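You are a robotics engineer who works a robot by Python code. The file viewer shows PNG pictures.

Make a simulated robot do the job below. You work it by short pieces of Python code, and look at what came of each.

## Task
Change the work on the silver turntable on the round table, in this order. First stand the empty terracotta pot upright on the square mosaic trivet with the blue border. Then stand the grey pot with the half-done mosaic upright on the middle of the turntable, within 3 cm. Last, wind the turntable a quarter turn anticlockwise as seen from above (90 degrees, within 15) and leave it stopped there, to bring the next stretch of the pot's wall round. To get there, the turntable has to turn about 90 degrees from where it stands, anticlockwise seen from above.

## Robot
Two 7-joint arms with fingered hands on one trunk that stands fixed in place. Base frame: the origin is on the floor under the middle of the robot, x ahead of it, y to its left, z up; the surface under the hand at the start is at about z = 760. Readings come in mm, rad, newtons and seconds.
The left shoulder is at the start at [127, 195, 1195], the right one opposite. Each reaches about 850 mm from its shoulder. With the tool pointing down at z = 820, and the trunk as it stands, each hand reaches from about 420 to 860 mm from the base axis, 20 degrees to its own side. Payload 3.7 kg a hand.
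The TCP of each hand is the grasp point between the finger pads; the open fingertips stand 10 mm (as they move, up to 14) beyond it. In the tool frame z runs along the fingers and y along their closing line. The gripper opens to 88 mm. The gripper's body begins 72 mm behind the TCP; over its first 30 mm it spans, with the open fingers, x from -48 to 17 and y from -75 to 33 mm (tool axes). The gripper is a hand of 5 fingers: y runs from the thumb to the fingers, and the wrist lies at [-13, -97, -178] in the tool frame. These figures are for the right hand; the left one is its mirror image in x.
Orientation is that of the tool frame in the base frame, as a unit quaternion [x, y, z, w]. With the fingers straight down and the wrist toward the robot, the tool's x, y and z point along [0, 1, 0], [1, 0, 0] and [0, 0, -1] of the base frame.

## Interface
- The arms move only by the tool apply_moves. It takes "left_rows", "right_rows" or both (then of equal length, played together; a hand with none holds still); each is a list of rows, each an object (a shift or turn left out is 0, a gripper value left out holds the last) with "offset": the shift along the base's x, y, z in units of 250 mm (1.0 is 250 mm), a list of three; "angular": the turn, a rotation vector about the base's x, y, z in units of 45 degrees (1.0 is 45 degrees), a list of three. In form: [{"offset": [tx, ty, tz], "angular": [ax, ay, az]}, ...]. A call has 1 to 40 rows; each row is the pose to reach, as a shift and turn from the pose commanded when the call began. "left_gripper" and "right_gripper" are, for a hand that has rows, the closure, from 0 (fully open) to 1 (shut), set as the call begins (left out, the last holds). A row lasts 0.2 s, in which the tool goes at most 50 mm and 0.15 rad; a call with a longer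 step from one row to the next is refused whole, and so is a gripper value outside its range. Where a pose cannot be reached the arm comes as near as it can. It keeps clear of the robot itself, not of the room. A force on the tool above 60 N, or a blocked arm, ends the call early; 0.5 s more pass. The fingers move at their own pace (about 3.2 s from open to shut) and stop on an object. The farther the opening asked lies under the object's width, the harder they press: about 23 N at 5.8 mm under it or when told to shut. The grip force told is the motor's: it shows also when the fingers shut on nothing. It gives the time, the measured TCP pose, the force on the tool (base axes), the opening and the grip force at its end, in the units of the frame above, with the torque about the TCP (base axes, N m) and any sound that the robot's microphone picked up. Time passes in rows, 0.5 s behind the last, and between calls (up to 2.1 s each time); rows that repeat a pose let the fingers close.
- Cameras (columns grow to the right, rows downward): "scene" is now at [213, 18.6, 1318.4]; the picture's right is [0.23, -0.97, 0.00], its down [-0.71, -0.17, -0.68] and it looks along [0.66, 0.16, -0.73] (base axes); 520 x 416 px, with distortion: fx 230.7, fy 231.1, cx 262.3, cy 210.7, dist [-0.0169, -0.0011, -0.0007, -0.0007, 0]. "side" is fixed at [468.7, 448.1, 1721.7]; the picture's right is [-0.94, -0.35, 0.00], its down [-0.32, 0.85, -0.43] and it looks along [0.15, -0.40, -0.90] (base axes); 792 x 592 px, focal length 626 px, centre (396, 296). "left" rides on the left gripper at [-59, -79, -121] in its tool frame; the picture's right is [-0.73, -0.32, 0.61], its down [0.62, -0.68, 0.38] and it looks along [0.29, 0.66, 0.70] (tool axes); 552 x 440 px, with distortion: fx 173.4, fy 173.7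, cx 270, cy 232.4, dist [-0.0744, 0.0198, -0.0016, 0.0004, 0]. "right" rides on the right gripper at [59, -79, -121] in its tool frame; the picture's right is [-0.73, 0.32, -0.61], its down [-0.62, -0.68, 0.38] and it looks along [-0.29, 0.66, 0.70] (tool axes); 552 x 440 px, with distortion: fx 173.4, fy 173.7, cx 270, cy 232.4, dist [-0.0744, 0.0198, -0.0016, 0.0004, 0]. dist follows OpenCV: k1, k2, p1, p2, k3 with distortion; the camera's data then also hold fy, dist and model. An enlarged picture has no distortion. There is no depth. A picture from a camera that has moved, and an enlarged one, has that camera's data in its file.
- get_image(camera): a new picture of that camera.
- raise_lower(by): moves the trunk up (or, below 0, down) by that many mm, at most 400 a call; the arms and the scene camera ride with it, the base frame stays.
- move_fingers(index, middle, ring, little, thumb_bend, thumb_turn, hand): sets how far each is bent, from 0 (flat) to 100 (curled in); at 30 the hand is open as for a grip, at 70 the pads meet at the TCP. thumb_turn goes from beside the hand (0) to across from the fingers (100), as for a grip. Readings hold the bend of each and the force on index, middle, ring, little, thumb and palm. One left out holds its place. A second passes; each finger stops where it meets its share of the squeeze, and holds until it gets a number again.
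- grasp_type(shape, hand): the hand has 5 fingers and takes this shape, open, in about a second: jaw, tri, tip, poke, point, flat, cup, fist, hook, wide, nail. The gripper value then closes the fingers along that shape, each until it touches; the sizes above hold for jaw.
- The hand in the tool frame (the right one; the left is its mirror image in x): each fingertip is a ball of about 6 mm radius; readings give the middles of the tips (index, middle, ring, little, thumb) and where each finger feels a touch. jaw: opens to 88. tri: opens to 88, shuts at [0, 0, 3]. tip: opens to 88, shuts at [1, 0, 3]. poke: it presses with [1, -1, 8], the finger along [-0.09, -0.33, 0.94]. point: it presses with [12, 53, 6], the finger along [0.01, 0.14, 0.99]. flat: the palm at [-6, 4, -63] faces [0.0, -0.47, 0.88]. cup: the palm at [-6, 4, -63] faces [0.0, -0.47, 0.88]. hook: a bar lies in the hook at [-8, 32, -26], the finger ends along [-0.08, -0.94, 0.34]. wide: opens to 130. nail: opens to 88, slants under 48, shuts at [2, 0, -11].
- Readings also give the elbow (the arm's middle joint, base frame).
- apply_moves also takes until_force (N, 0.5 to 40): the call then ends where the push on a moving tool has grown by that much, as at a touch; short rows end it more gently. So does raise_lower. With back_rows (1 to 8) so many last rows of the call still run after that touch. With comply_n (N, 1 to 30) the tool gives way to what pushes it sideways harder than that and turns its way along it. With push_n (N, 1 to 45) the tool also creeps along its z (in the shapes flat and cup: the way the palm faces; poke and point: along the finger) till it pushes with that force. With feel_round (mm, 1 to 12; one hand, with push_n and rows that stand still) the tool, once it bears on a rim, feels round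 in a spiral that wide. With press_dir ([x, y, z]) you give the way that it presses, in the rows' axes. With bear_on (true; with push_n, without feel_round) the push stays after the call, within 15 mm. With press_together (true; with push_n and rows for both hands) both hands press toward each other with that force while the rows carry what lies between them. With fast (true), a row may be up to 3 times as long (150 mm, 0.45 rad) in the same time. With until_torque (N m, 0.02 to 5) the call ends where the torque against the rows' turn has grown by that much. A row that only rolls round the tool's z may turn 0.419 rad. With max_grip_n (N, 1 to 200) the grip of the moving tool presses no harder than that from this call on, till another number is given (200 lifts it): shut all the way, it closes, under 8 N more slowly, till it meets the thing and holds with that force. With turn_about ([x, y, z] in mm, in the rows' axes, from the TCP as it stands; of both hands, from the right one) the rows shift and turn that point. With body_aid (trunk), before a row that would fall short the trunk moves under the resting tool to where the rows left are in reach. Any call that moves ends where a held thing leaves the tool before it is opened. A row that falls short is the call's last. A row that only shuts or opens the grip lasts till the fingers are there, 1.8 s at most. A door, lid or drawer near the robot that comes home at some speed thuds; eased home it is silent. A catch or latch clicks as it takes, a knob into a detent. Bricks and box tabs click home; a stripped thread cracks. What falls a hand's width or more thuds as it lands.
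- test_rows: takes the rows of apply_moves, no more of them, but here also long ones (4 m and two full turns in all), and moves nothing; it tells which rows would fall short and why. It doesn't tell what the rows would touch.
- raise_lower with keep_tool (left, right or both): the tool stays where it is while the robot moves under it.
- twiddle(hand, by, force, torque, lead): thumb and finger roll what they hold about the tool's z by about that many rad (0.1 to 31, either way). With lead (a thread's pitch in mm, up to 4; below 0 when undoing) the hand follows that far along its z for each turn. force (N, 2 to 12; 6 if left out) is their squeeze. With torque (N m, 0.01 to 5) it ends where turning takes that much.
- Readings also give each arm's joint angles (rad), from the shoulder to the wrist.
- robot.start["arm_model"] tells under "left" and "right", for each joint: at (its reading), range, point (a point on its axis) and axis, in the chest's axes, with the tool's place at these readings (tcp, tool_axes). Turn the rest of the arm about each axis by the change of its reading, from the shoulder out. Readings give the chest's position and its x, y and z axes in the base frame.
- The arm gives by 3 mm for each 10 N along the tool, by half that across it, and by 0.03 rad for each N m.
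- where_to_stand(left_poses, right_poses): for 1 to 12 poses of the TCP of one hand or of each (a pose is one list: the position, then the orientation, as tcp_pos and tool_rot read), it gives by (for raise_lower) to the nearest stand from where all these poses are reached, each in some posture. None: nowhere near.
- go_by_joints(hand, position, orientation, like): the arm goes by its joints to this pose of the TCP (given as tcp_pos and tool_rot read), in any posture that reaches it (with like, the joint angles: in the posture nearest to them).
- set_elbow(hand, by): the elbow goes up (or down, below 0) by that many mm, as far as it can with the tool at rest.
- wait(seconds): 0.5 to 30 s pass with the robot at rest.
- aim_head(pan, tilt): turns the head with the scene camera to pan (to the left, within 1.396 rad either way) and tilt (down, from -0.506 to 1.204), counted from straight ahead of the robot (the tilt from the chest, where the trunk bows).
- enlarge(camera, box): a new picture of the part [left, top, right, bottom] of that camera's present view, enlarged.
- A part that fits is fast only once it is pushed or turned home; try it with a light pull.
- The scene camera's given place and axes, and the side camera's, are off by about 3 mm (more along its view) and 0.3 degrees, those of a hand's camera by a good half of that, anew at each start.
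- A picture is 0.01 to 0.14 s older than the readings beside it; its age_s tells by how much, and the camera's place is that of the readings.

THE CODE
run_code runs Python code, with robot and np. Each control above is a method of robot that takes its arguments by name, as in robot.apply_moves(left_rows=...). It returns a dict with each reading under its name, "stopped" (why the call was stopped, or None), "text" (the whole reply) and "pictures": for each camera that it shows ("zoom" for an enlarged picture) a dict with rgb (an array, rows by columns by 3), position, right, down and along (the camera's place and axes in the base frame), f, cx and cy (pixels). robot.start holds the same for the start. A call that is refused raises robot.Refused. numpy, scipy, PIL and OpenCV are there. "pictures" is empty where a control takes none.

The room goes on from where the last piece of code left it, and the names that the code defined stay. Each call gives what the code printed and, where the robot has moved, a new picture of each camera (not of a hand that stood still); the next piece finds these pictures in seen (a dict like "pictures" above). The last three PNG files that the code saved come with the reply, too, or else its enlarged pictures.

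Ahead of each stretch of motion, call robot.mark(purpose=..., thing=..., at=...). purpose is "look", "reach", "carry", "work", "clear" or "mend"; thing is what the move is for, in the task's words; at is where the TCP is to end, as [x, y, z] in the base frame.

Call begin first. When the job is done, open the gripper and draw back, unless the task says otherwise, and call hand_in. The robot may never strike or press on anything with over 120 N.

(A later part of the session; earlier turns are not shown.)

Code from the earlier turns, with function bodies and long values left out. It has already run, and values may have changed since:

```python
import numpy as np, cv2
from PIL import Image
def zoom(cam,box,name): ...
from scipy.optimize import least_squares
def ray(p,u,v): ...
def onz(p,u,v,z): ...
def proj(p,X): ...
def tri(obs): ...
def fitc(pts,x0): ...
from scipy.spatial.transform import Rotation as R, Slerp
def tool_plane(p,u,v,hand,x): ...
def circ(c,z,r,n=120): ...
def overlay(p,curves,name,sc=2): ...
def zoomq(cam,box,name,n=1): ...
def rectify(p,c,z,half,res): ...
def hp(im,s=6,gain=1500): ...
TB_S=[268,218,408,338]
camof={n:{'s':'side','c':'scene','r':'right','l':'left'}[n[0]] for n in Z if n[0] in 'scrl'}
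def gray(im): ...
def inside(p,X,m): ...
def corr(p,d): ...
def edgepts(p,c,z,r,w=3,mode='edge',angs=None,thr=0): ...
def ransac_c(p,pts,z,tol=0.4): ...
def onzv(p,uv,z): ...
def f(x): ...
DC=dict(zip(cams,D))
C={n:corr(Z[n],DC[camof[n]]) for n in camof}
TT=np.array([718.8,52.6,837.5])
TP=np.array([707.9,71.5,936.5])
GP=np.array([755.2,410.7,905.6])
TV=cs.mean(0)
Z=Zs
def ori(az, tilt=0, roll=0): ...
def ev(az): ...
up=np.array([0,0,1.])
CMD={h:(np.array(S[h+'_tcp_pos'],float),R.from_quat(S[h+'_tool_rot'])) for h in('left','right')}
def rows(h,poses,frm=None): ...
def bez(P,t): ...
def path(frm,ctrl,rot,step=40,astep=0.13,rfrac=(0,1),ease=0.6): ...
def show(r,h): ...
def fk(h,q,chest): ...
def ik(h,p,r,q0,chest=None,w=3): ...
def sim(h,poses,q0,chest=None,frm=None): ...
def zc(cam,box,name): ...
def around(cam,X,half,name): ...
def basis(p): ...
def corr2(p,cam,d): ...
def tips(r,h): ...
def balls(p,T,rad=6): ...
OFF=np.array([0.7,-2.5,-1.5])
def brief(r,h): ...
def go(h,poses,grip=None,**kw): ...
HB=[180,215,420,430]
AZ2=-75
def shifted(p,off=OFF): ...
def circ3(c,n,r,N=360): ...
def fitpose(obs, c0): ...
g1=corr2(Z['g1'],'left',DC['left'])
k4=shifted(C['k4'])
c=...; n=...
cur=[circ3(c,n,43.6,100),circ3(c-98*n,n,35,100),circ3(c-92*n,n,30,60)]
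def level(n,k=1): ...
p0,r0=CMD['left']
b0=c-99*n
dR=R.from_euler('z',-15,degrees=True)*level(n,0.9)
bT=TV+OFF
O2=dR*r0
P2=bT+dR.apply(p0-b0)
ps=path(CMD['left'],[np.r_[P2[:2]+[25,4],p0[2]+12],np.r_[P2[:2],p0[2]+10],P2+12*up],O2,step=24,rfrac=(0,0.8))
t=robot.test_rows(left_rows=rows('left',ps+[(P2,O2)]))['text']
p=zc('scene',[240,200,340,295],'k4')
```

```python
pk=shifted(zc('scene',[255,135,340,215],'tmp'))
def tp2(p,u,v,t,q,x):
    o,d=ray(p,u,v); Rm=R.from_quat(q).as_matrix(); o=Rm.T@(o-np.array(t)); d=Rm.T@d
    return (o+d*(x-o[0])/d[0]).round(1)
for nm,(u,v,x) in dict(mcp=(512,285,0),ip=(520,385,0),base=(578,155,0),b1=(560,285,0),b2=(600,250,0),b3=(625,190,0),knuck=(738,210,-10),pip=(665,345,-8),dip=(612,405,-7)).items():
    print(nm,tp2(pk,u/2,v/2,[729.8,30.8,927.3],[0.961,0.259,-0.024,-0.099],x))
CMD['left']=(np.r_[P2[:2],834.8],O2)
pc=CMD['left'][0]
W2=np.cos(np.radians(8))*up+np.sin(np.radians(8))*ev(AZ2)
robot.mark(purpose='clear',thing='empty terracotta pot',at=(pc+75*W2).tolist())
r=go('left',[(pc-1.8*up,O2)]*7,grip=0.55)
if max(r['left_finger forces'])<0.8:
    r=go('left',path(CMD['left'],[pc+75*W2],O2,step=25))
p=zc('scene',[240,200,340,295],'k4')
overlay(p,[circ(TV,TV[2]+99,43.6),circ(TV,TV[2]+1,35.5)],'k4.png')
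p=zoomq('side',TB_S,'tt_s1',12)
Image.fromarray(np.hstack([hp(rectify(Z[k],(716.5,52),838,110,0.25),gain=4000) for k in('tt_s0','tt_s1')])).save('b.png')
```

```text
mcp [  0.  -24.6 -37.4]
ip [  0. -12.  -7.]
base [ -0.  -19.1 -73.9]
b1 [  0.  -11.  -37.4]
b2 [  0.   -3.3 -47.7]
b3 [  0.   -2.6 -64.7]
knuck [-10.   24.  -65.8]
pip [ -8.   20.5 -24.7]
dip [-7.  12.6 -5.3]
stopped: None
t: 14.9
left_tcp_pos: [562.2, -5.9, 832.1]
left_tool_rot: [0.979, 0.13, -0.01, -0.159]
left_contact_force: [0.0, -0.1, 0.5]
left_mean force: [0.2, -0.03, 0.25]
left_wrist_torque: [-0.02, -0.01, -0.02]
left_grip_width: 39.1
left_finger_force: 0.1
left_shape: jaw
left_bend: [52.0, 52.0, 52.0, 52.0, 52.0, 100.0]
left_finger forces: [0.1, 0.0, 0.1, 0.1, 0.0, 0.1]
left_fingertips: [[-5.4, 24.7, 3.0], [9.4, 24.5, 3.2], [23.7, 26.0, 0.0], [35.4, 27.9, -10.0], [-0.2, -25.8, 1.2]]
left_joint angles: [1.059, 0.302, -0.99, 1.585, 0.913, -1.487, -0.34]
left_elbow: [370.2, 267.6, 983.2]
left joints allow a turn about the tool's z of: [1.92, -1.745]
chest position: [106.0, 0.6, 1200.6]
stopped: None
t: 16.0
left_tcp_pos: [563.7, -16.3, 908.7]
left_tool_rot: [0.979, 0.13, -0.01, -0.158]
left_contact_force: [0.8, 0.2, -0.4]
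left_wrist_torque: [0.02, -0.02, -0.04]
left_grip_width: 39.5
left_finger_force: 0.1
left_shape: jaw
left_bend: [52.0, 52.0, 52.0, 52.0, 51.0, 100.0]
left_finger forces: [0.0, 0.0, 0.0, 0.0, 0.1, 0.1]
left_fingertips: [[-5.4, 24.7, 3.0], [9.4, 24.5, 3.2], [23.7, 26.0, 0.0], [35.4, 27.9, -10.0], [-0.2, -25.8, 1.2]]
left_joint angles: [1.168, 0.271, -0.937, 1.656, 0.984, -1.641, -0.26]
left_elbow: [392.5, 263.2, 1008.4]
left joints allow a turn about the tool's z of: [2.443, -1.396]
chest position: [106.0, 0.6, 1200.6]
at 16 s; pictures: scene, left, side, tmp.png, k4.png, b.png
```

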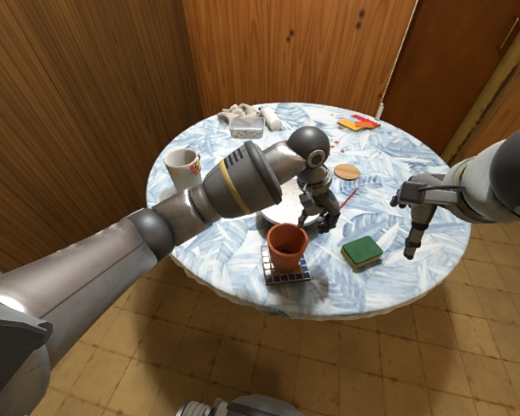

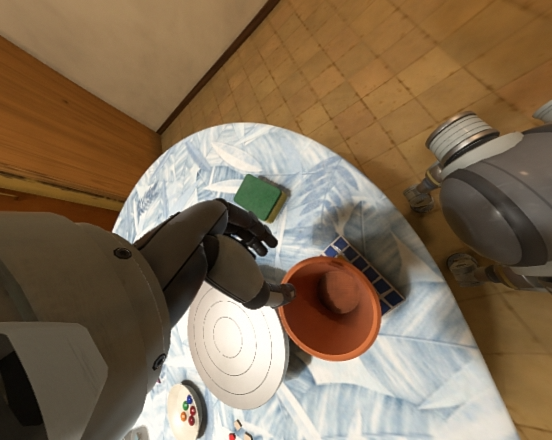

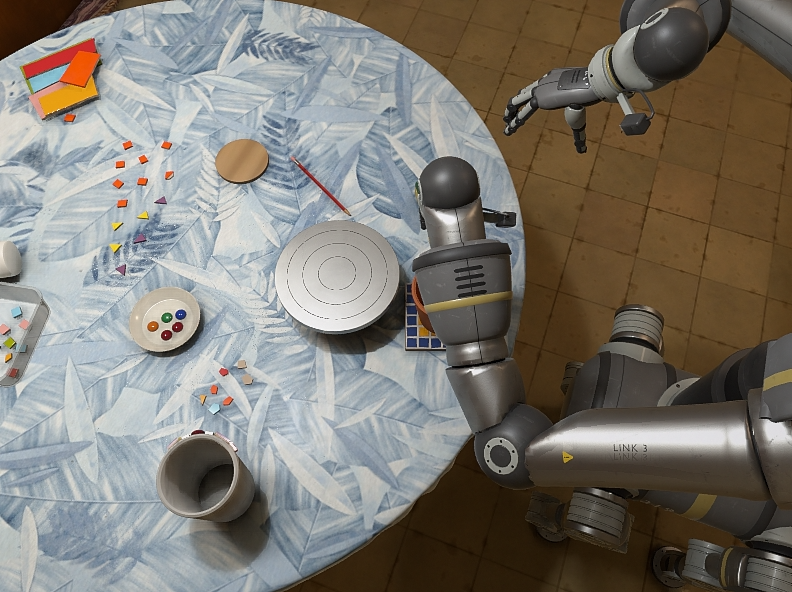

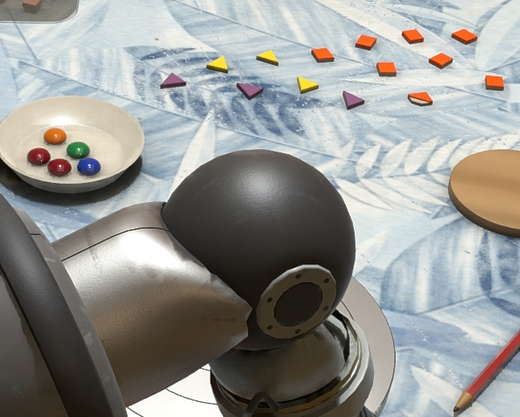

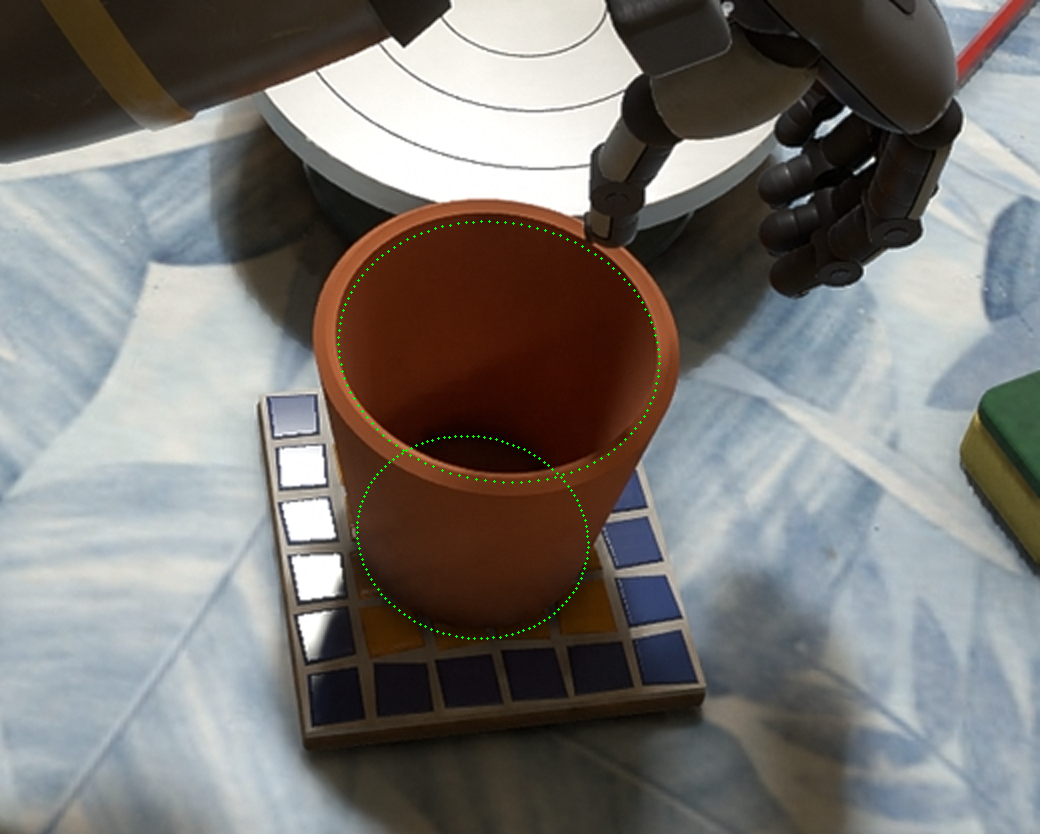

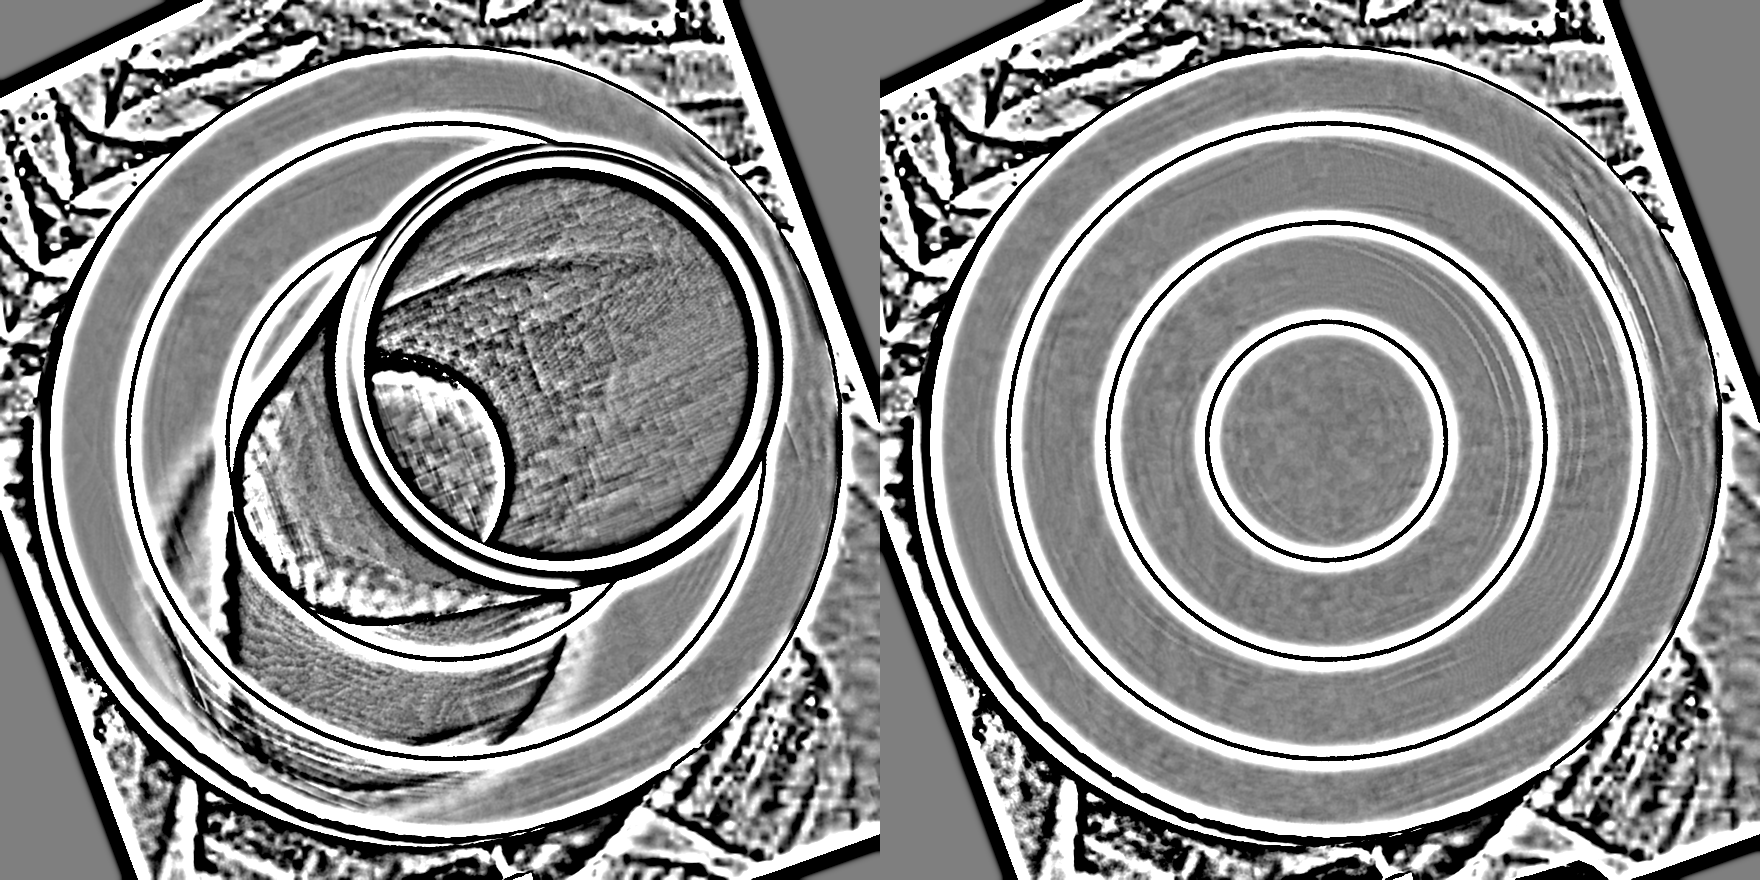

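```python
th=np.radians(22.5)
CH2=(np.array([161,0.6,1100.]),[[np.cos(th),0,-np.sin(th)],[0,1,0],[np.sin(th),0,np.cos(th)]])
AZ3=12;O3=ori(AZ3,12.5);G3=GP+OFF+46.6*ev(AZ3)-47*up
mid=np.array([735,385,965.])
ps=path(CMD['left'],[CMD['left'][0]+[15,30,60],mid-[90,120,-5],mid],O3,step=45,astep=0.14)
print(len(ps),robot.test_rows(left_rows=rows('left',ps))['text'])
q=sim('left',[(mid,O3)],r['left_joint angles'])
TTc=TT+OFF
for az in (-10,-30):
  pl=TTc+97*up+46.6*ev(az);o=ori(az,14)
  print(az)
  sim('left',[(mid,O3),(G3+70*up,O3),(G3,O3),(G3+100*up,O3),(pl+25*up,o),(pl,o),(pl+75*up,o),(TTc+88*ev(60)+8*up,ori(-60,0)),(TTc+88*ev(105)+8*up,ori(-60,0)),(TTc+88*ev(150)+8*up,ori(-60,0))],q,CH2,frm=(mid,O3))
```

```text
15 every row is in reach
left fingertips at the last pose, as now bent (base frame): [[759.0, 384.0, 957.0], [756.0, 398.0, 957.0], [755.0, 412.0, 960.0], [757.0, 426.0, 969.0], [710.0, 379.0, 969.0]]
    [ 1.32  0.65 -0.56  1.04  0.73 -1.47  0.26] err 0.0 elbow [ 378.  383. 1084.] wrist [ 678.  386. 1160.]
-10
    [ 1.49  0.76 -0.48  1.35  0.81 -1.77  0.35] err 0.0 elbow [ 414.  416. 1002.] wrist [ 678.  386. 1160.]
    [ 1.64  0.62 -0.55  0.85  0.72 -1.52  0.13] err 0.0 elbow [ 452.  377. 1029.] wrist [ 744.  418. 1122.]
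    [ 1.52  0.62 -0.55  0.85  0.72 -1.4   0.14] err 0.0 elbow [443. 376. 996.] wrist [ 744.  419. 1052.]
    [ 1.71  0.62 -0.56  0.83  0.72 -1.57  0.12] err 0.0 elbow [ 457.  375. 1046.] wrist [ 744.  419. 1152.]
    [ 1.64  0.16 -0.73  1.23  0.7  -1.78  0.48] err 0.0 elbow [ 501.  228. 1007.] wrist [ 717.   63. 1154.]
    [ 1.59  0.17 -0.74  1.25  0.68 -1.74  0.49] err 0.0 elbow [497. 231. 993.] wrist [ 717.   63. 1129.]
    [ 1.74  0.13 -0.71  1.18  0.72 -1.84  0.47] err 0.0 elbow [ 509.  220. 1040.] wrist [ 717.   63. 1204.]
    [ 1.34  0.41 -0.58  1.27  1.13 -1.42 -0.6 ] err 0.0 elbow [447. 312. 930.] wrist [ 726.  216. 1022.]
    [ 1.17  0.54 -0.54  1.62  1.15 -1.46 -0.45] err 0.0 elbow [405. 353. 902.] wrist [ 659.  225. 1022.]
    [ 1.09  0.54 -0.56  1.86  1.08 -1.48 -0.26] err 0.0 elbow [387. 352. 883.] wrist [ 606.  184. 1022.]
-30
    [ 1.49  0.76 -0.48  1.35  0.81 -1.77  0.35] err 0.0 elbow [ 414.  416. 1002.] wrist [ 678.  386. 1160.]
    [ 1.64  0.62 -0.55  0.85  0.72 -1.52  0.13] err 0.0 elbow [ 452.  377. 1029.] wrist [ 744.  418. 1122.]
    [ 1.52  0.62 -0.55  0.85  0.72 -1.4   0.14] err 0.0 elbow [443. 376. 996.] wrist [ 744.  419. 1052.]
    [ 1.71  0.62 -0.56  0.83  0.72 -1.57  0.12] err 0.0 elbow [ 457.  375. 1046.] wrist [ 744.  419. 1152.]
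    [ 1.65  0.15 -0.73  1.2   0.83 -1.72  0.17] err 0.0 elbow [ 502.  225. 1010.] wrist [ 722.   63. 1154.]
    [ 1.6   0.16 -0.75  1.22  0.81 -1.69  0.17] err 0.0 elbow [498. 228. 996.] wrist [ 722.   63. 1129.]
    [ 1.75  0.13 -0.71  1.15  0.85 -1.79  0.16] err 0.0 elbow [ 509.  218. 1043.] wrist [ 722.   63. 1204.]
    [ 1.33  0.4  -0.57  1.27  1.12 -1.42 -0.61] err 0.0 elbow [447. 311. 929.] wrist [ 726.  216. 1022.]
    [ 1.17  0.53 -0.53  1.62  1.14 -1.46 -0.45] err 0.0 elbow [405. 351. 901.] wrist [ 659.  225. 1022.]
    [ 1.08  0.53 -0.55  1.86  1.08 -1.48 -0.27] err 0.0 elbow [387. 351. 882.] wrist [ 606.  184. 1022.]
at 16 s; pictures: scene, side
```

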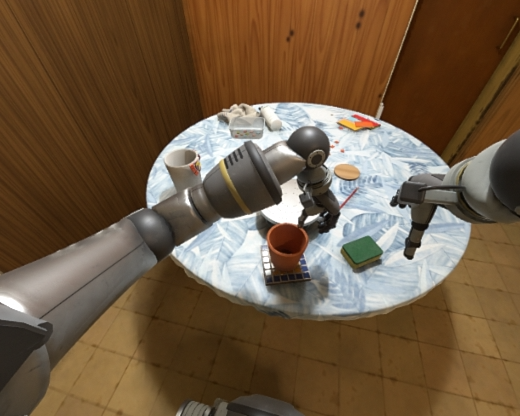

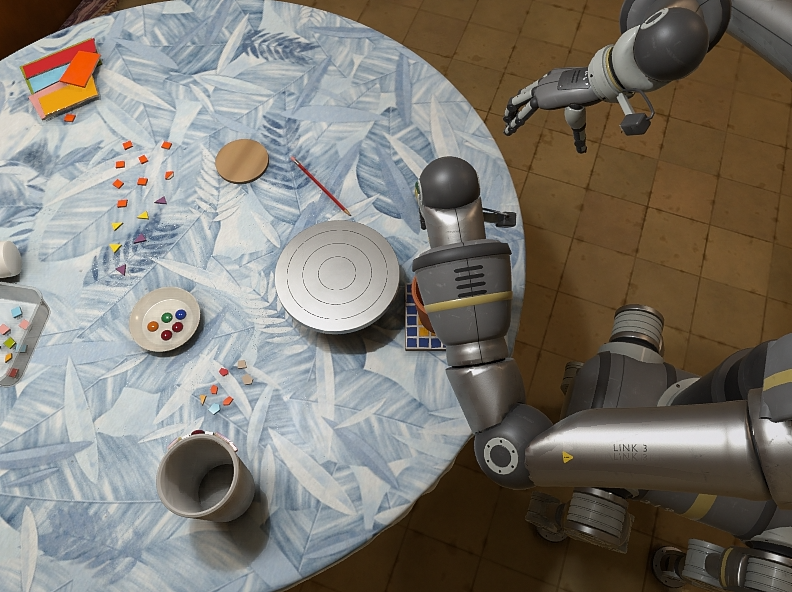

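```python
AZ3=15;O3=ori(AZ3,12.5);G3=GP+OFF+46.6*ev(AZ3)-47*up
mid=np.array([750,390,965.])
ps=path(CMD['left'],[CMD['left'][0]+[15,30,55],mid-[90,110,-5],mid],O3,step=45,astep=0.14)
t=robot.test_rows(left_rows=rows('left',ps))['text'];print(t)
assert t.startswith('every')
robot.mark(purpose='reach',thing='grey pot with the half-done mosaic',at=G3.tolist())
r=go('left',ps)
r=robot.raise_lower(by=-100,keep_tool='left');print(r['text'])
```

```text
every row is in reach
left fingertips at the last pose, as now bent (base frame): [[774.0, 391.0, 957.0], [771.0, 404.0, 957.0], [769.0, 418.0, 960.0], [769.0, 432.0, 969.0], [725.0, 383.0, 969.0]]
stopped: None
t: 19.5
left_tcp_pos: [750.2, 389.7, 966.9]
left_tool_rot: [0.605, 0.788, -0.087, -0.07]
left_contact_force: [0.8, -0.1, 0.1]
left_wrist_torque: [0.01, 0.01, 0.02]
left_grip_width: 39.5
left_finger_force: 0.1
left_shape: jaw
left_bend: [52.0, 52.0, 52.0, 52.0, 51.0, 100.0]
left_finger forces: [0.0, 0.1, 0.0, 0.1, 0.1, 0.1]
left_fingertips: [[-5.4, 24.7, 3.0], [9.4, 24.5, 3.2], [23.7, 26.0, 0.0], [35.4, 27.9, -10.0], [-0.2, -25.8, 1.2]]
left_joint angles: [1.372, 0.592, -0.548, 0.923, 0.672, -1.456, 0.26]
left_elbow: [391.9, 368.3, 1092.1]
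left joints allow a turn about the tool's z of: [0.698, -1.047]
chest position: [106.0, 0.6, 1200.6]
t: 21.7
left_tcp_pos: [749.3, 389.3, 966.8]
left_tool_rot: [0.605, 0.789, -0.084, -0.068]
left_contact_force: [0.3, -0.3, 0.1]
left_wrist_torque: [0.03, 0.03, 0.0]
left_grip_width: 39.5
left_finger_force: 0.0
left_shape: jaw
left_bend: [52.0, 52.0, 52.0, 52.0, 51.0, 100.0]
left_finger forces: [0.0, 0.0, 0.0, 0.0, 0.0, 0.0]
left_fingertips: [[-5.4, 24.7, 3.0], [9.4, 24.5, 3.2], [23.7, 26.0, 0.0], [35.4, 27.9, -10.0], [-0.2, -25.8, 1.2]]
left_joint angles: [1.635, 0.785, -0.422, 1.431, 0.785, -1.822, 0.403]
left_elbow: [435.1, 423.4, 991.2]
right_tcp_pos: [497.6, -138.0, 845.5]
right_tool_rot: [0.699, 0.698, -0.111, -0.112]
right_contact_force: [-1.1, 1.2, 0.0]
right_wrist_torque: [0.03, -0.01, 0.0]
right_grip_width: 87.7
right_finger_force: 0.1
right_shape: jaw
right_bend: [30.0, 30.0, 30.0, 30.0, 30.0, 97.0]
right_finger forces: [0.1, 0.0, 0.0, 0.1, 0.0, 0.0]
right_fingertips: [[6.1, 49.4, 1.5], [-9.2, 50.0, 2.6], [-23.4, 50.1, 0.1], [-35.8, 48.0, -15.2], [0.0, -50.3, 1.1]]
right_joint angles: [1.442, 0.89, -0.984, 2.512, -2.175, 1.847, -1.798]
right_elbow: [397.7, -439.4, 950.4]
trunk travel left (down, up): [-115.0, 300.0]
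chest position: [195.3, -1.1, 1100.9]
chest axes: [[0.8346, 0.0, -0.5509], [0.0, 1.0, 0.0], [0.5509, 0.0, 0.8346]]
head pan, tilt: [0.236, 0.82]
the right hand was carried 23.0 mm aside
at 22 s; pictures: scene, right, left, side
```

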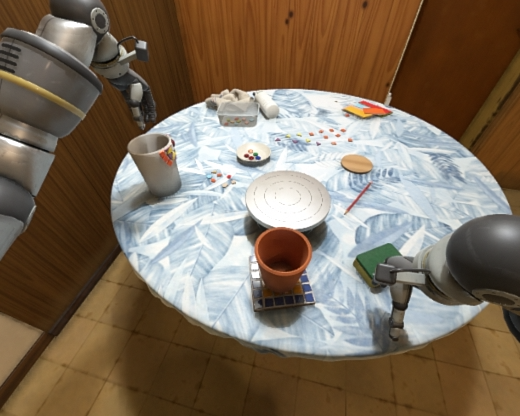

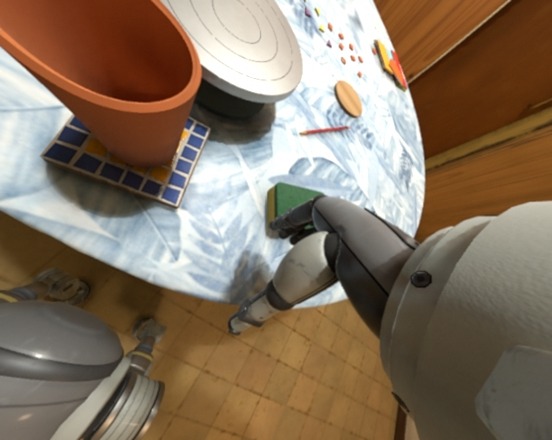

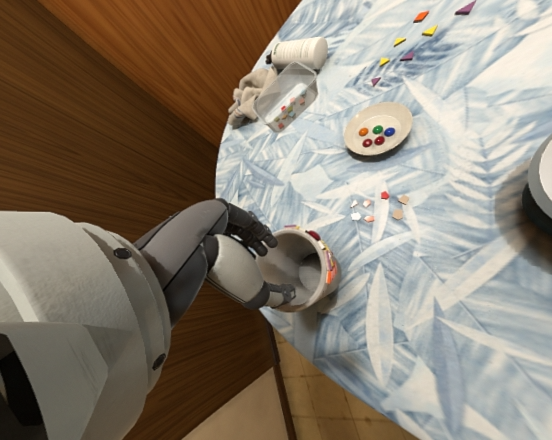

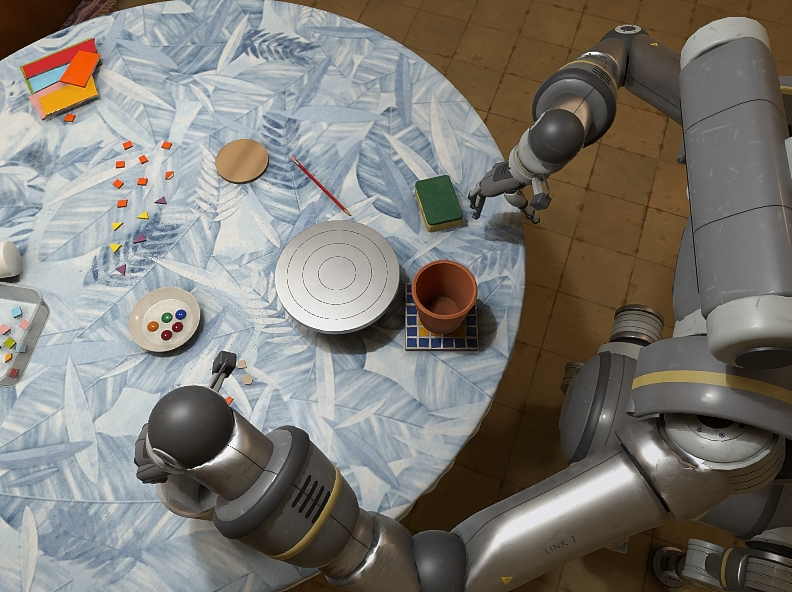

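```python
CH2=(np.array(r['chest position']),r['chest axes'])
CMD['right']=(np.array(r['right_tcp_pos']),R.from_quat(r['right_tool_rot']))
def zc(cam,box,name,n=1):
    p=zoomq(cam,box,name,n); camof[name]=cam
    C[name]=corr2(p,cam,DC[cam])
    if cam in('side','scene'): C[name]=shifted(C[name])
    return C[name]
k=zc('left',[235,205,365,325],'k1'); GPc=GP+OFF
c,rr,pp=ransac_c(k,edgepts(k,GPc[:2],GPc[2],46.3,3.5),GPc[2]);print(c,rr,len(pp),GPc)
overlay(k,[circ(GPc,GPc[2],46.3),circ(GPc,761,44)],'o1.png')
p=zc('scene',[105,105,205,205],'k2')
c,rr,pp=ransac_c(p,edgepts(p,GPc[:2],GPc[2],46.3,3.5),GPc[2]);print(c,rr,len(pp))
overlay(p,[circ(GPc,GPc[2],46.3),circ(GPc,761,44)]+balls(p,tips(r,'left')),'o2.png')
TB_C2=[240,162,336,240]
p=zc('scene',TB_C2,'tt_c1',10)
c,rr,pp=ransac_c(p,edgepts(p,TTc[:2],TTc[2],79.5,6,'line',thr=0.1),TTc[2]);print(c,rr,len(pp),TTc)
zoomq('side',TB_S,'tt_s2',10)
print(robot.test_rows(left_rows=[{'offset':[0,0,0]}])['text'], tips(r,'left').round(1))
for az in (-10,-30,-45):
  pl=TTc+97*up+46.6*ev(az);o=ori(az,14)
  ps=[(G3+75*up,O3),(G3,O3),(G3+100*up,O3),(pl+25*up,o),(pl,o),(pl+75*up,o)]
  print(az,robot.test_rows(left_rows=rows('left',ps))['text'])
  sim('left',ps,r['left_joint angles'],CH2)
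```

```text
[755.59519748 409.53480379] 45.781753835408104 37 [755.9 408.2 904.1]
[755.4478344  407.07983684] 46.29990707916125 46
[719.38723335  49.92725029] 79.31282546552943 72 [719.5  50.1 836. ]
every row is in reach
left fingertips at the last pose, as now bent (base frame): [[774.0, 391.0, 957.0], [771.0, 404.0, 957.0], [769.0, 418.0, 959.0], [769.0, 432.0, 969.0], [725.0, 383.0, 969.0]] [[773.4 390.2 958.5]
 [769.3 404.4 958.5]
 [767.7 418.8 961.3]
 [768.5 431.1 970.8]
 [724.8 382.5 971.2]]
-10 every row is in reach
left fingertips at the last pose, as now bent (base frame): [[788.0, 32.0, 999.0], [790.0, 46.0, 999.0], [794.0, 60.0, 1002.0], [801.0, 72.0, 1011.0], [740.0, 46.0, 1012.0]]
    [ 1.72  0.71 -0.48  1.09  0.72 -1.63  0.25] err 0.0 elbow [ 461.  400. 1004.] wrist [ 743.  418. 1127.]
    [ 1.58  0.7  -0.47  1.09  0.72 -1.49  0.26] err 0.0 elbow [447. 399. 969.] wrist [ 743.  418. 1052.]
    [ 1.78  0.7  -0.48  1.08  0.72 -1.67  0.24] err 0.0 elbow [ 466.  398. 1017.] wrist [ 743.  418. 1152.]
    [ 1.77  0.19 -0.71  1.41  0.7  -1.87  0.55] err 0.0 elbow [527. 239. 986.] wrist [ 717.   63. 1154.]
    [ 1.72  0.2  -0.72  1.43  0.68 -1.83  0.55] err 0.0 elbow [521. 242. 972.] wrist [ 717.   63. 1129.]
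    [ 1.87  0.17 -0.68  1.37  0.73 -1.94  0.54] err 0.0 elbow [ 536.  231. 1019.] wrist [ 717.   63. 1204.]
-30 every row is in reach
left fingertips at the last pose, as now bent (base frame): [[778.0, 10.0, 999.0], [785.0, 22.0, 999.0], [793.0, 34.0, 1002.0], [804.0, 43.0, 1011.0], [738.0, 39.0, 1012.0]]
    [ 1.72  0.71 -0.48  1.09  0.72 -1.63  0.25] err 0.0 elbow [ 461.  400. 1004.] wrist [ 743.  418. 1127.]
    [ 1.58  0.7  -0.47  1.09  0.72 -1.49  0.26] err 0.0 elbow [447. 399. 969.] wrist [ 743.  418. 1052.]
    [ 1.78  0.7  -0.48  1.08  0.72 -1.67  0.24] err 0.0 elbow [ 466.  398. 1017.] wrist [ 743.  418. 1152.]
    [ 1.78  0.19 -0.71  1.39  0.83 -1.81  0.25] err 0.0 elbow [528. 238. 989.] wrist [ 722.   63. 1154.]
    [ 1.73  0.2  -0.73  1.4   0.81 -1.77  0.25] err 0.0 elbow [522. 241. 975.] wrist [ 722.   63. 1129.]
    [ 1.88  0.16 -0.69  1.34  0.86 -1.87  0.25] err 0.0 elbow [ 537.  230. 1021.] wrist [ 722.   63. 1204.]
-45 every row is in reach
left fingertips at the last pose, as now bent (base frame): [[766.0, -4.0, 999.0], [776.0, 6.0, 999.0], [787.0, 15.0, 1002.0], [799.0, 21.0, 1011.0], [735.0, 35.0, 1012.0]]
    [ 1.72  0.71 -0.48  1.09  0.72 -1.63  0.25] err 0.0 elbow [ 461.  400. 1004.] wrist [ 743.  418. 1127.]
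    [ 1.58  0.7  -0.47  1.09  0.72 -1.49  0.26] err 0.0 elbow [447. 399. 969.] wrist [ 743.  418. 1052.]
    [ 1.78  0.7  -0.48  1.08  0.72 -1.67  0.24] err 0.0 elbow [ 466.  398. 1017.] wrist [ 743.  418. 1152.]
    [ 1.78  0.18 -0.71  1.37  0.93 -1.78  0.02] err 0.0 elbow [529. 236. 991.] wrist [ 725.   62. 1154.]
    [ 1.74  0.19 -0.73  1.38  0.91 -1.75  0.02] err 0.0 elbow [523. 239. 977.] wrist [ 725.   62. 1129.]
    [ 1.88  0.16 -0.69  1.32  0.96 -1.85  0.03] err 0.0 elbow [ 538.  228. 1023.] wrist [ 725.   62. 1204.]
at 22 s; pictures: scene, side, o1.png, o2.png
```

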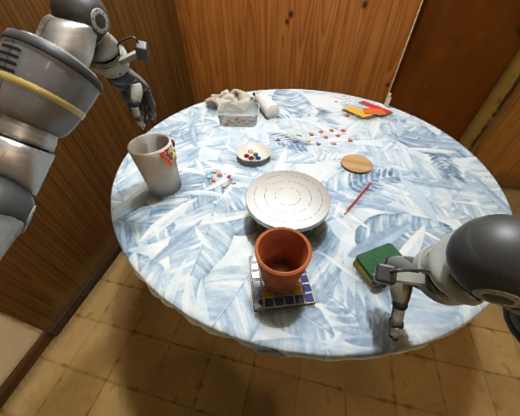

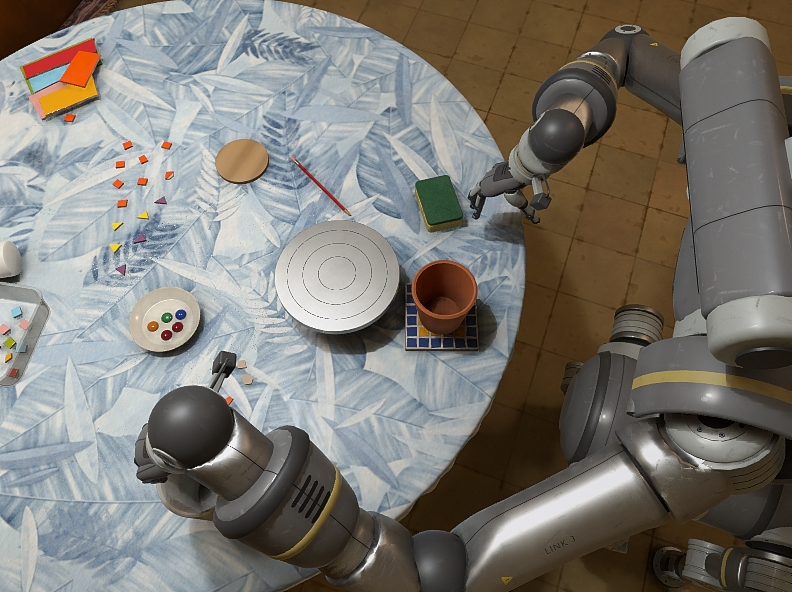

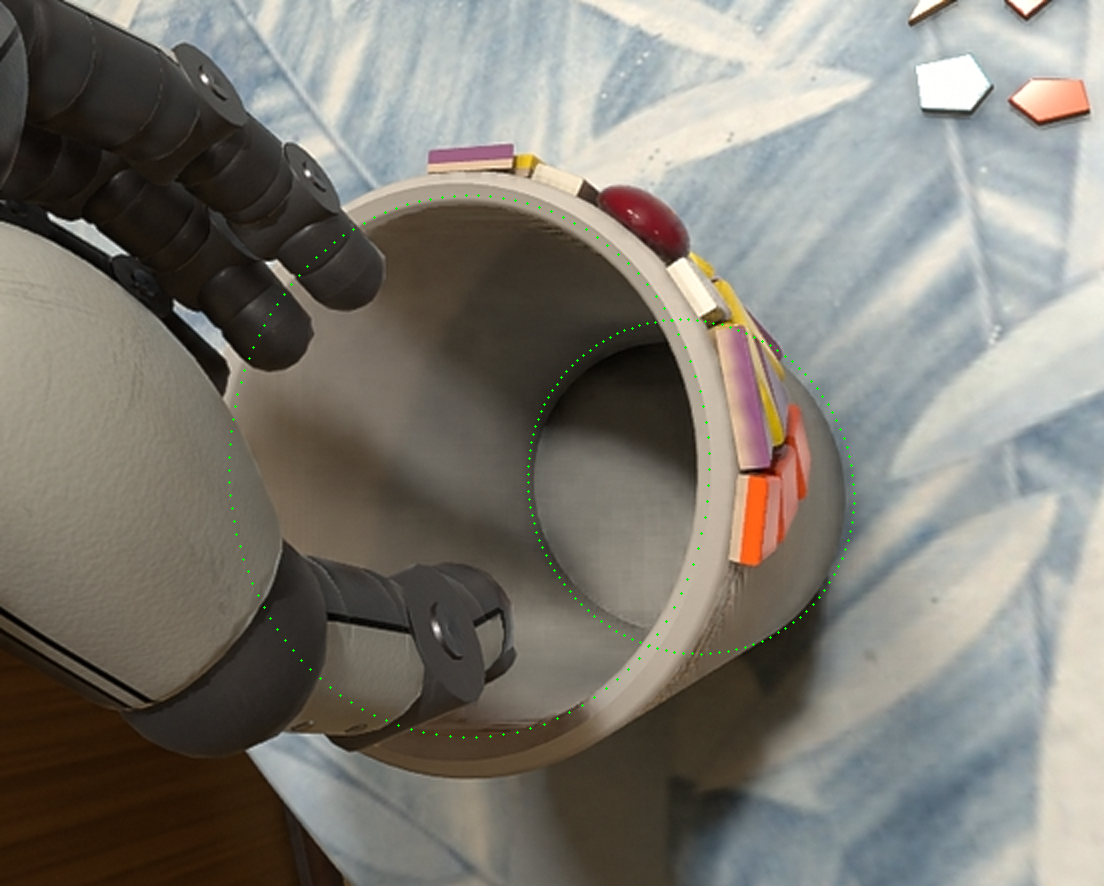

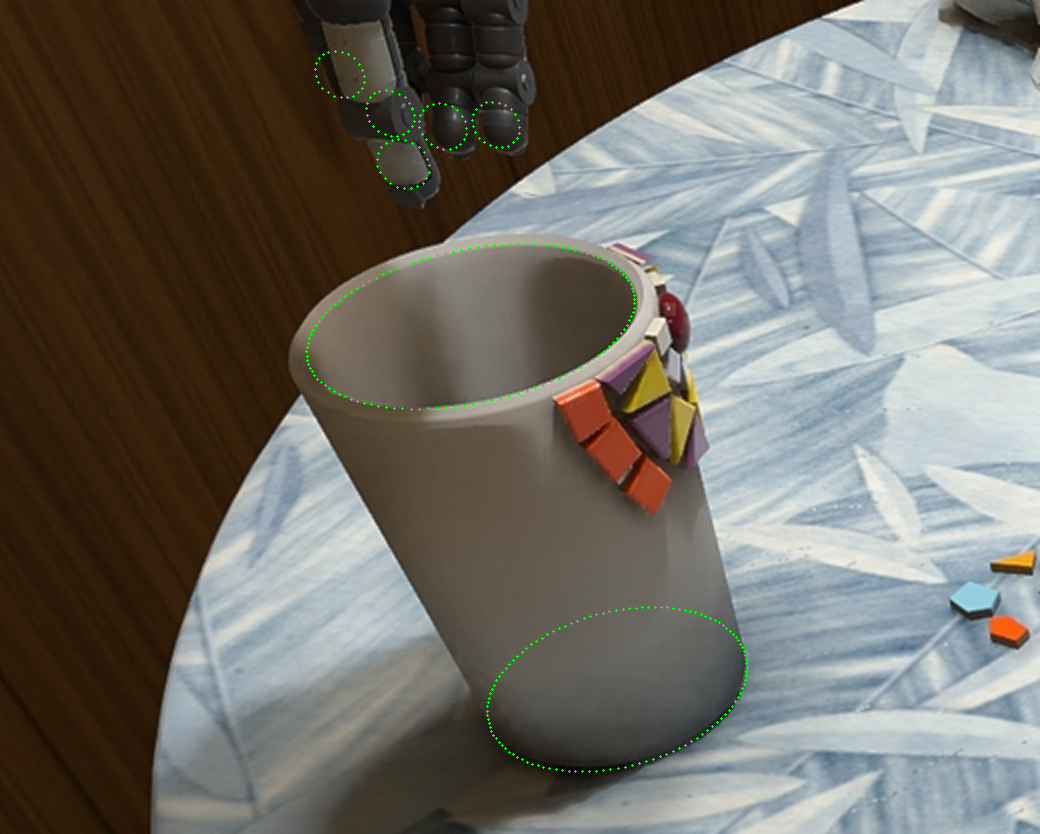

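```python
GPc=np.array([755.5,409,902.8]);G3=GPc+46.8*ev(AZ3)-47*up
ps=path(CMD['left'],[G3+112*up+3*ev(AZ3),G3+100*up+8*ev(AZ3),G3],O3,step=22)
ok=True
for p,o in ps:
    T=p+o.apply(r['left_fingertips']); rad=np.linalg.norm((T-GPc)[:,:2],axis=1); dz=T[:,2]-GPc[2]
    d=np.hypot(abs(rad-(49.5+0.06*np.minimum(dz,0))),np.maximum(dz,0))-9.2; print(p.round(),d.round()); ok&=d.min()>7
assert ok
robot.mark(purpose='reach',thing='grey pot with the half-done mosaic',at=G3.tolist())
r=go('left',ps)
if not r['stopped'] and np.linalg.norm(r['left_contact_force'])<3:
    r=go('left',[CMD['left']],grip=1.0)
p=zc('scene',[105,105,205,205],'k2')
overlay(p,[circ(GP+OFF,904.1,46.3),circ(GP+OFF,761,44)],'o2.png')
HB=[170,205,440,440]
k=zc('left',HB,'g0');overlay(k,[circ(GPc,GPc[2],46.3)],'o1.png')
```

```text
[758. 395. 965.] [49. 51. 53. 59. 60.]
[769. 401. 965.] [46. 47. 49. 57. 65.]
[783. 410. 963.] [42. 42. 45. 56. 68.]
[797. 417. 952.] [35. 35. 39. 51. 54.]
[802. 421. 934.] [23. 23. 28. 40. 35.]
[804. 422. 914.] [15. 15. 20. 31. 20.]
[803. 422. 895.] [15. 15. 21. 28. 16.]
[802. 422. 878.] [15. 16. 21. 28. 16.]
[801. 421. 865.] [15. 15. 21. 28. 16.]
[801. 421. 856.] [15. 15. 20. 28. 16.]
stopped: None
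t: 24.0
left_tcp_pos: [799.9, 420.4, 855.4]
left_tool_rot: [0.605, 0.789, -0.085, -0.068]
left_contact_force: [-0.5, 0.1, 0.3]
left_wrist_torque: [0.01, 0.03, -0.04]
left_grip_width: 39.5
left_finger_force: 0.1
left_shape: jaw
left_bend: [52.0, 52.0, 52.0, 52.0, 51.0, 100.0]
left_finger forces: [0.0, 0.0, 0.1, 0.0, 0.1, 0.0]
left_fingertips: [[-5.4, 24.7, 3.0], [9.4, 24.5, 3.2], [23.7, 26.0, 0.0], [35.4, 27.9, -10.0], [-0.2, -25.8, 1.2]]
left_joint angles: [1.571, 0.7, -0.459, 1.107, 0.703, -1.504, 0.258]
left_elbow: [447.6, 398.9, 964.7]
left joints allow a turn about the tool's z of: [0.873, -1.396]
chest position: [195.7, -1.1, 1100.6]
stopped: None
t: 26.7
left_tcp_pos: [799.0, 419.8, 856.0]
left_tool_rot: [0.605, 0.789, -0.084, -0.068]
left_contact_force: [-0.6, -0.8, 0.1]
left_mean force: [0.12, -0.07, -0.12]
left_wrist_torque: [0.04, -0.07, -0.05]
left_grip_width: 4.3
left_finger_force: 17.3
left_shape: jaw
left_bend: [68.0, 68.0, 71.0, 70.0, 71.0, 100.0]
left_finger forces: [6.9, 3.7, 1.5, 0.0, 13.0, 0.0]
left_fingertips: [[-5.4, 8.3, 2.9], [10.0, 9.0, 3.3], [23.2, 4.9, 0.3], [35.5, 7.3, -10.0], [-0.2, -3.7, 2.2]]
left_touch: [[-4.1, 6.7, 3.4], [9.7, 4.7, 3.5], [21.9, 0.8, 1.5], -, [1.0, -0.2, 1.5]]
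left_joint angles: [1.569, 0.7, -0.459, 1.107, 0.703, -1.503, 0.258]
left_elbow: [445.5, 397.1, 967.2]
left joints allow a turn about the tool's z of: [0.873, -1.396]
chest position: [195.7, -1.1, 1100.6]
at 27 s; pictures: scene, left, side, o2.png, o1.png
```

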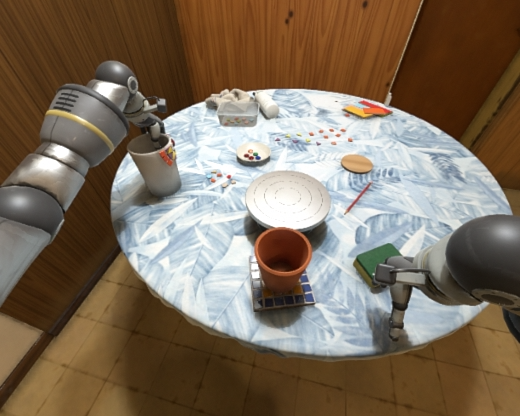

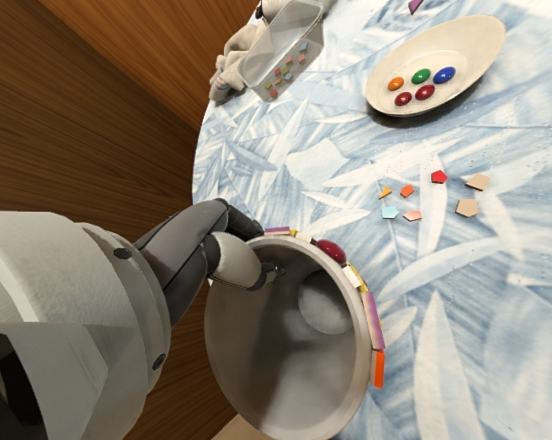

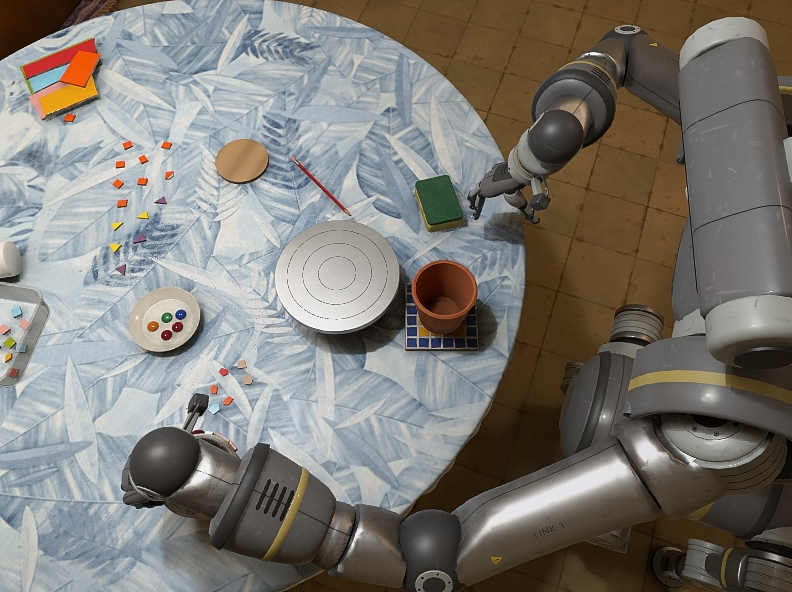

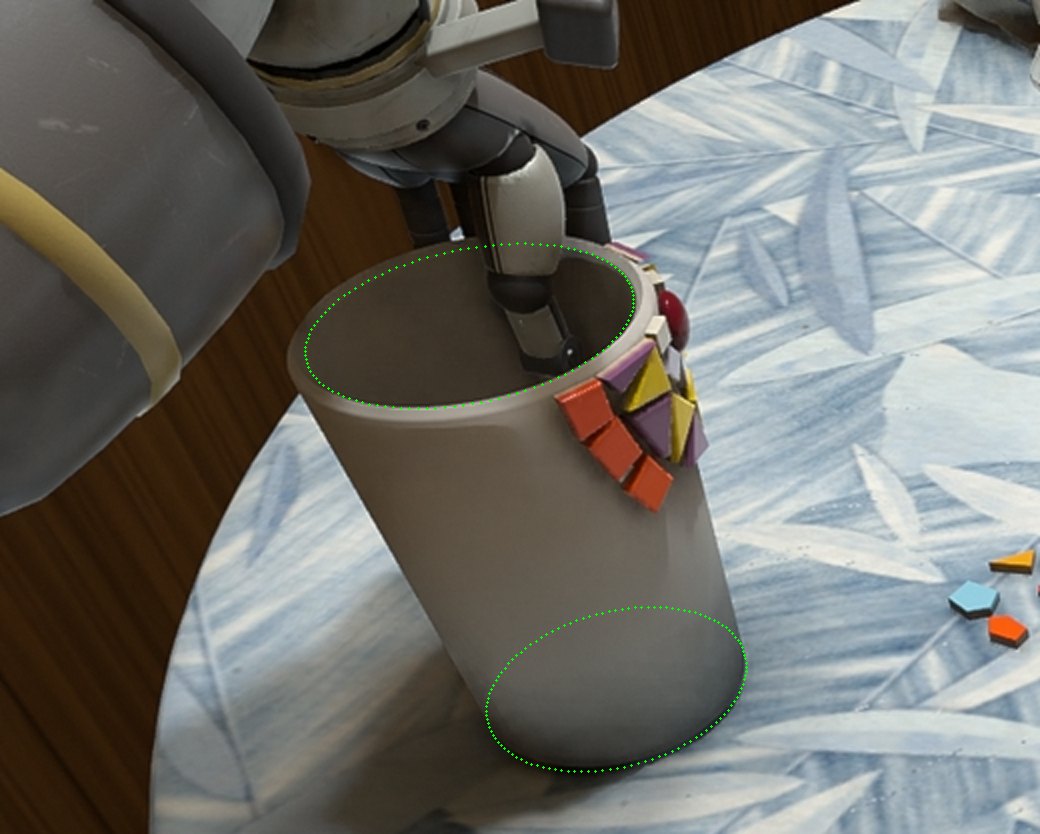

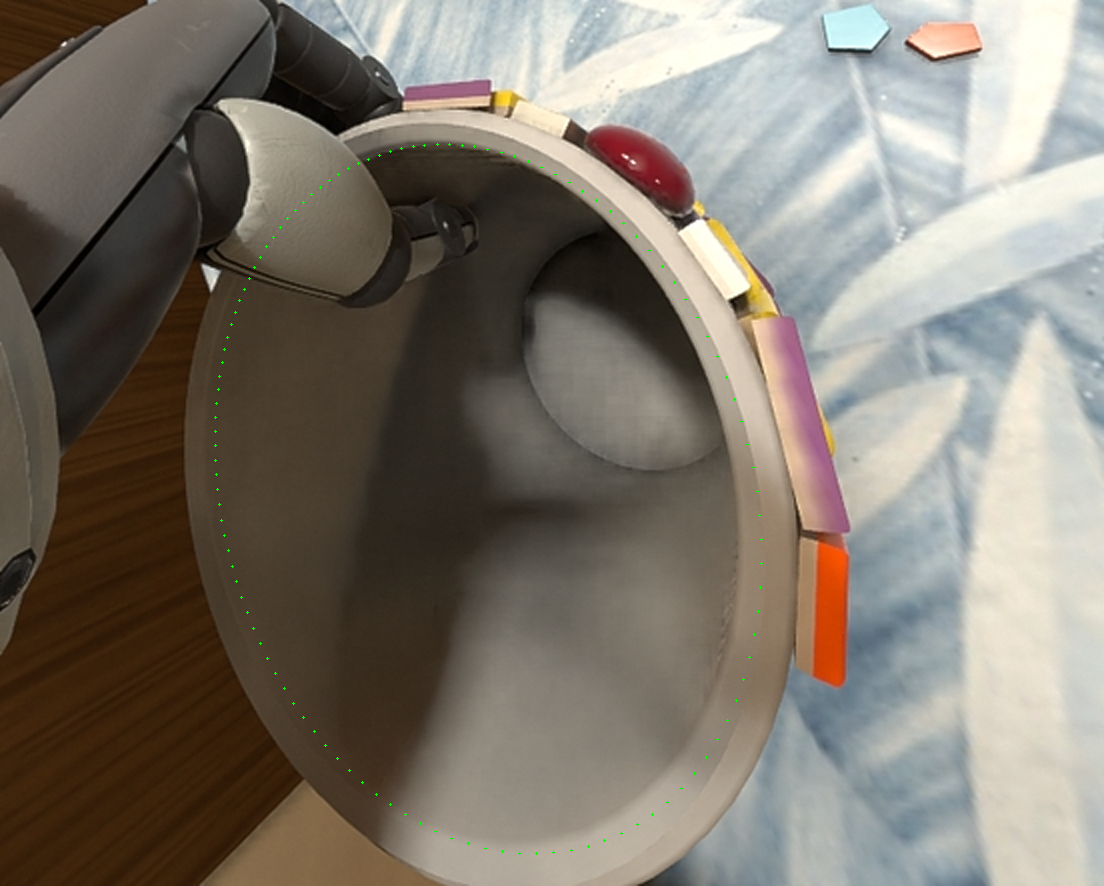

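```python
AZ4=-25
robot.mark(purpose='carry',thing='grey pot with the half-done mosaic',at=(TTc+96*up+46.8*ev(AZ4)).tolist())
r=go('left',path(CMD['left'],[G3+25*up],O3,step=6.5,ease=1))
p=zc('scene',[105,100,205,200],'k2')
overlay(p,[circ(GP+OFF,904.1+25,46.3),circ(GP+OFF,761+25,44)],'o2.png')
k=zc('left',HB,'g1');overlay(k,[circ(GPc,GPc[2]+25,46.3)],'o1.png')
```

```text
stopped: None
t: 28.2
left_tcp_pos: [800.9, 420.8, 880.7]
left_tool_rot: [0.605, 0.789, -0.082, -0.066]
left_contact_force: [-0.2, -0.2, -5.1]
left_wrist_torque: [0.07, -0.2, -0.02]
left_grip_width: 4.7
left_finger_force: 22.8
left_shape: jaw
left_bend: [67.0, 68.0, 72.0, 70.0, 72.0, 100.0]
left_finger forces: [13.4, 7.5, 0.3, 0.0, 19.8, 0.1]
left_fingertips: [[-2.9, 11.0, 3.4], [10.0, 9.0, 3.3], [22.1, 0.9, -1.8], [35.5, 7.3, -10.0], [-1.2, -2.9, 1.0]]
left_touch: [[-2.6, 8.1, 3.4], [6.1, 6.4, 7.7], [18.4, -2.1, -0.1], -, [-0.5, 0.0, 0.2]]
left_joint angles: [1.614, 0.702, -0.457, 1.112, 0.702, -1.548, 0.255]
left_elbow: [450.2, 398.9, 977.5]
left joints allow a turn about the tool's z of: [0.873, -1.396]
chest position: [196.4, 0.5, 1098.6]
at 28 s; pictures: scene, left, side, o2.png, o1.png
```

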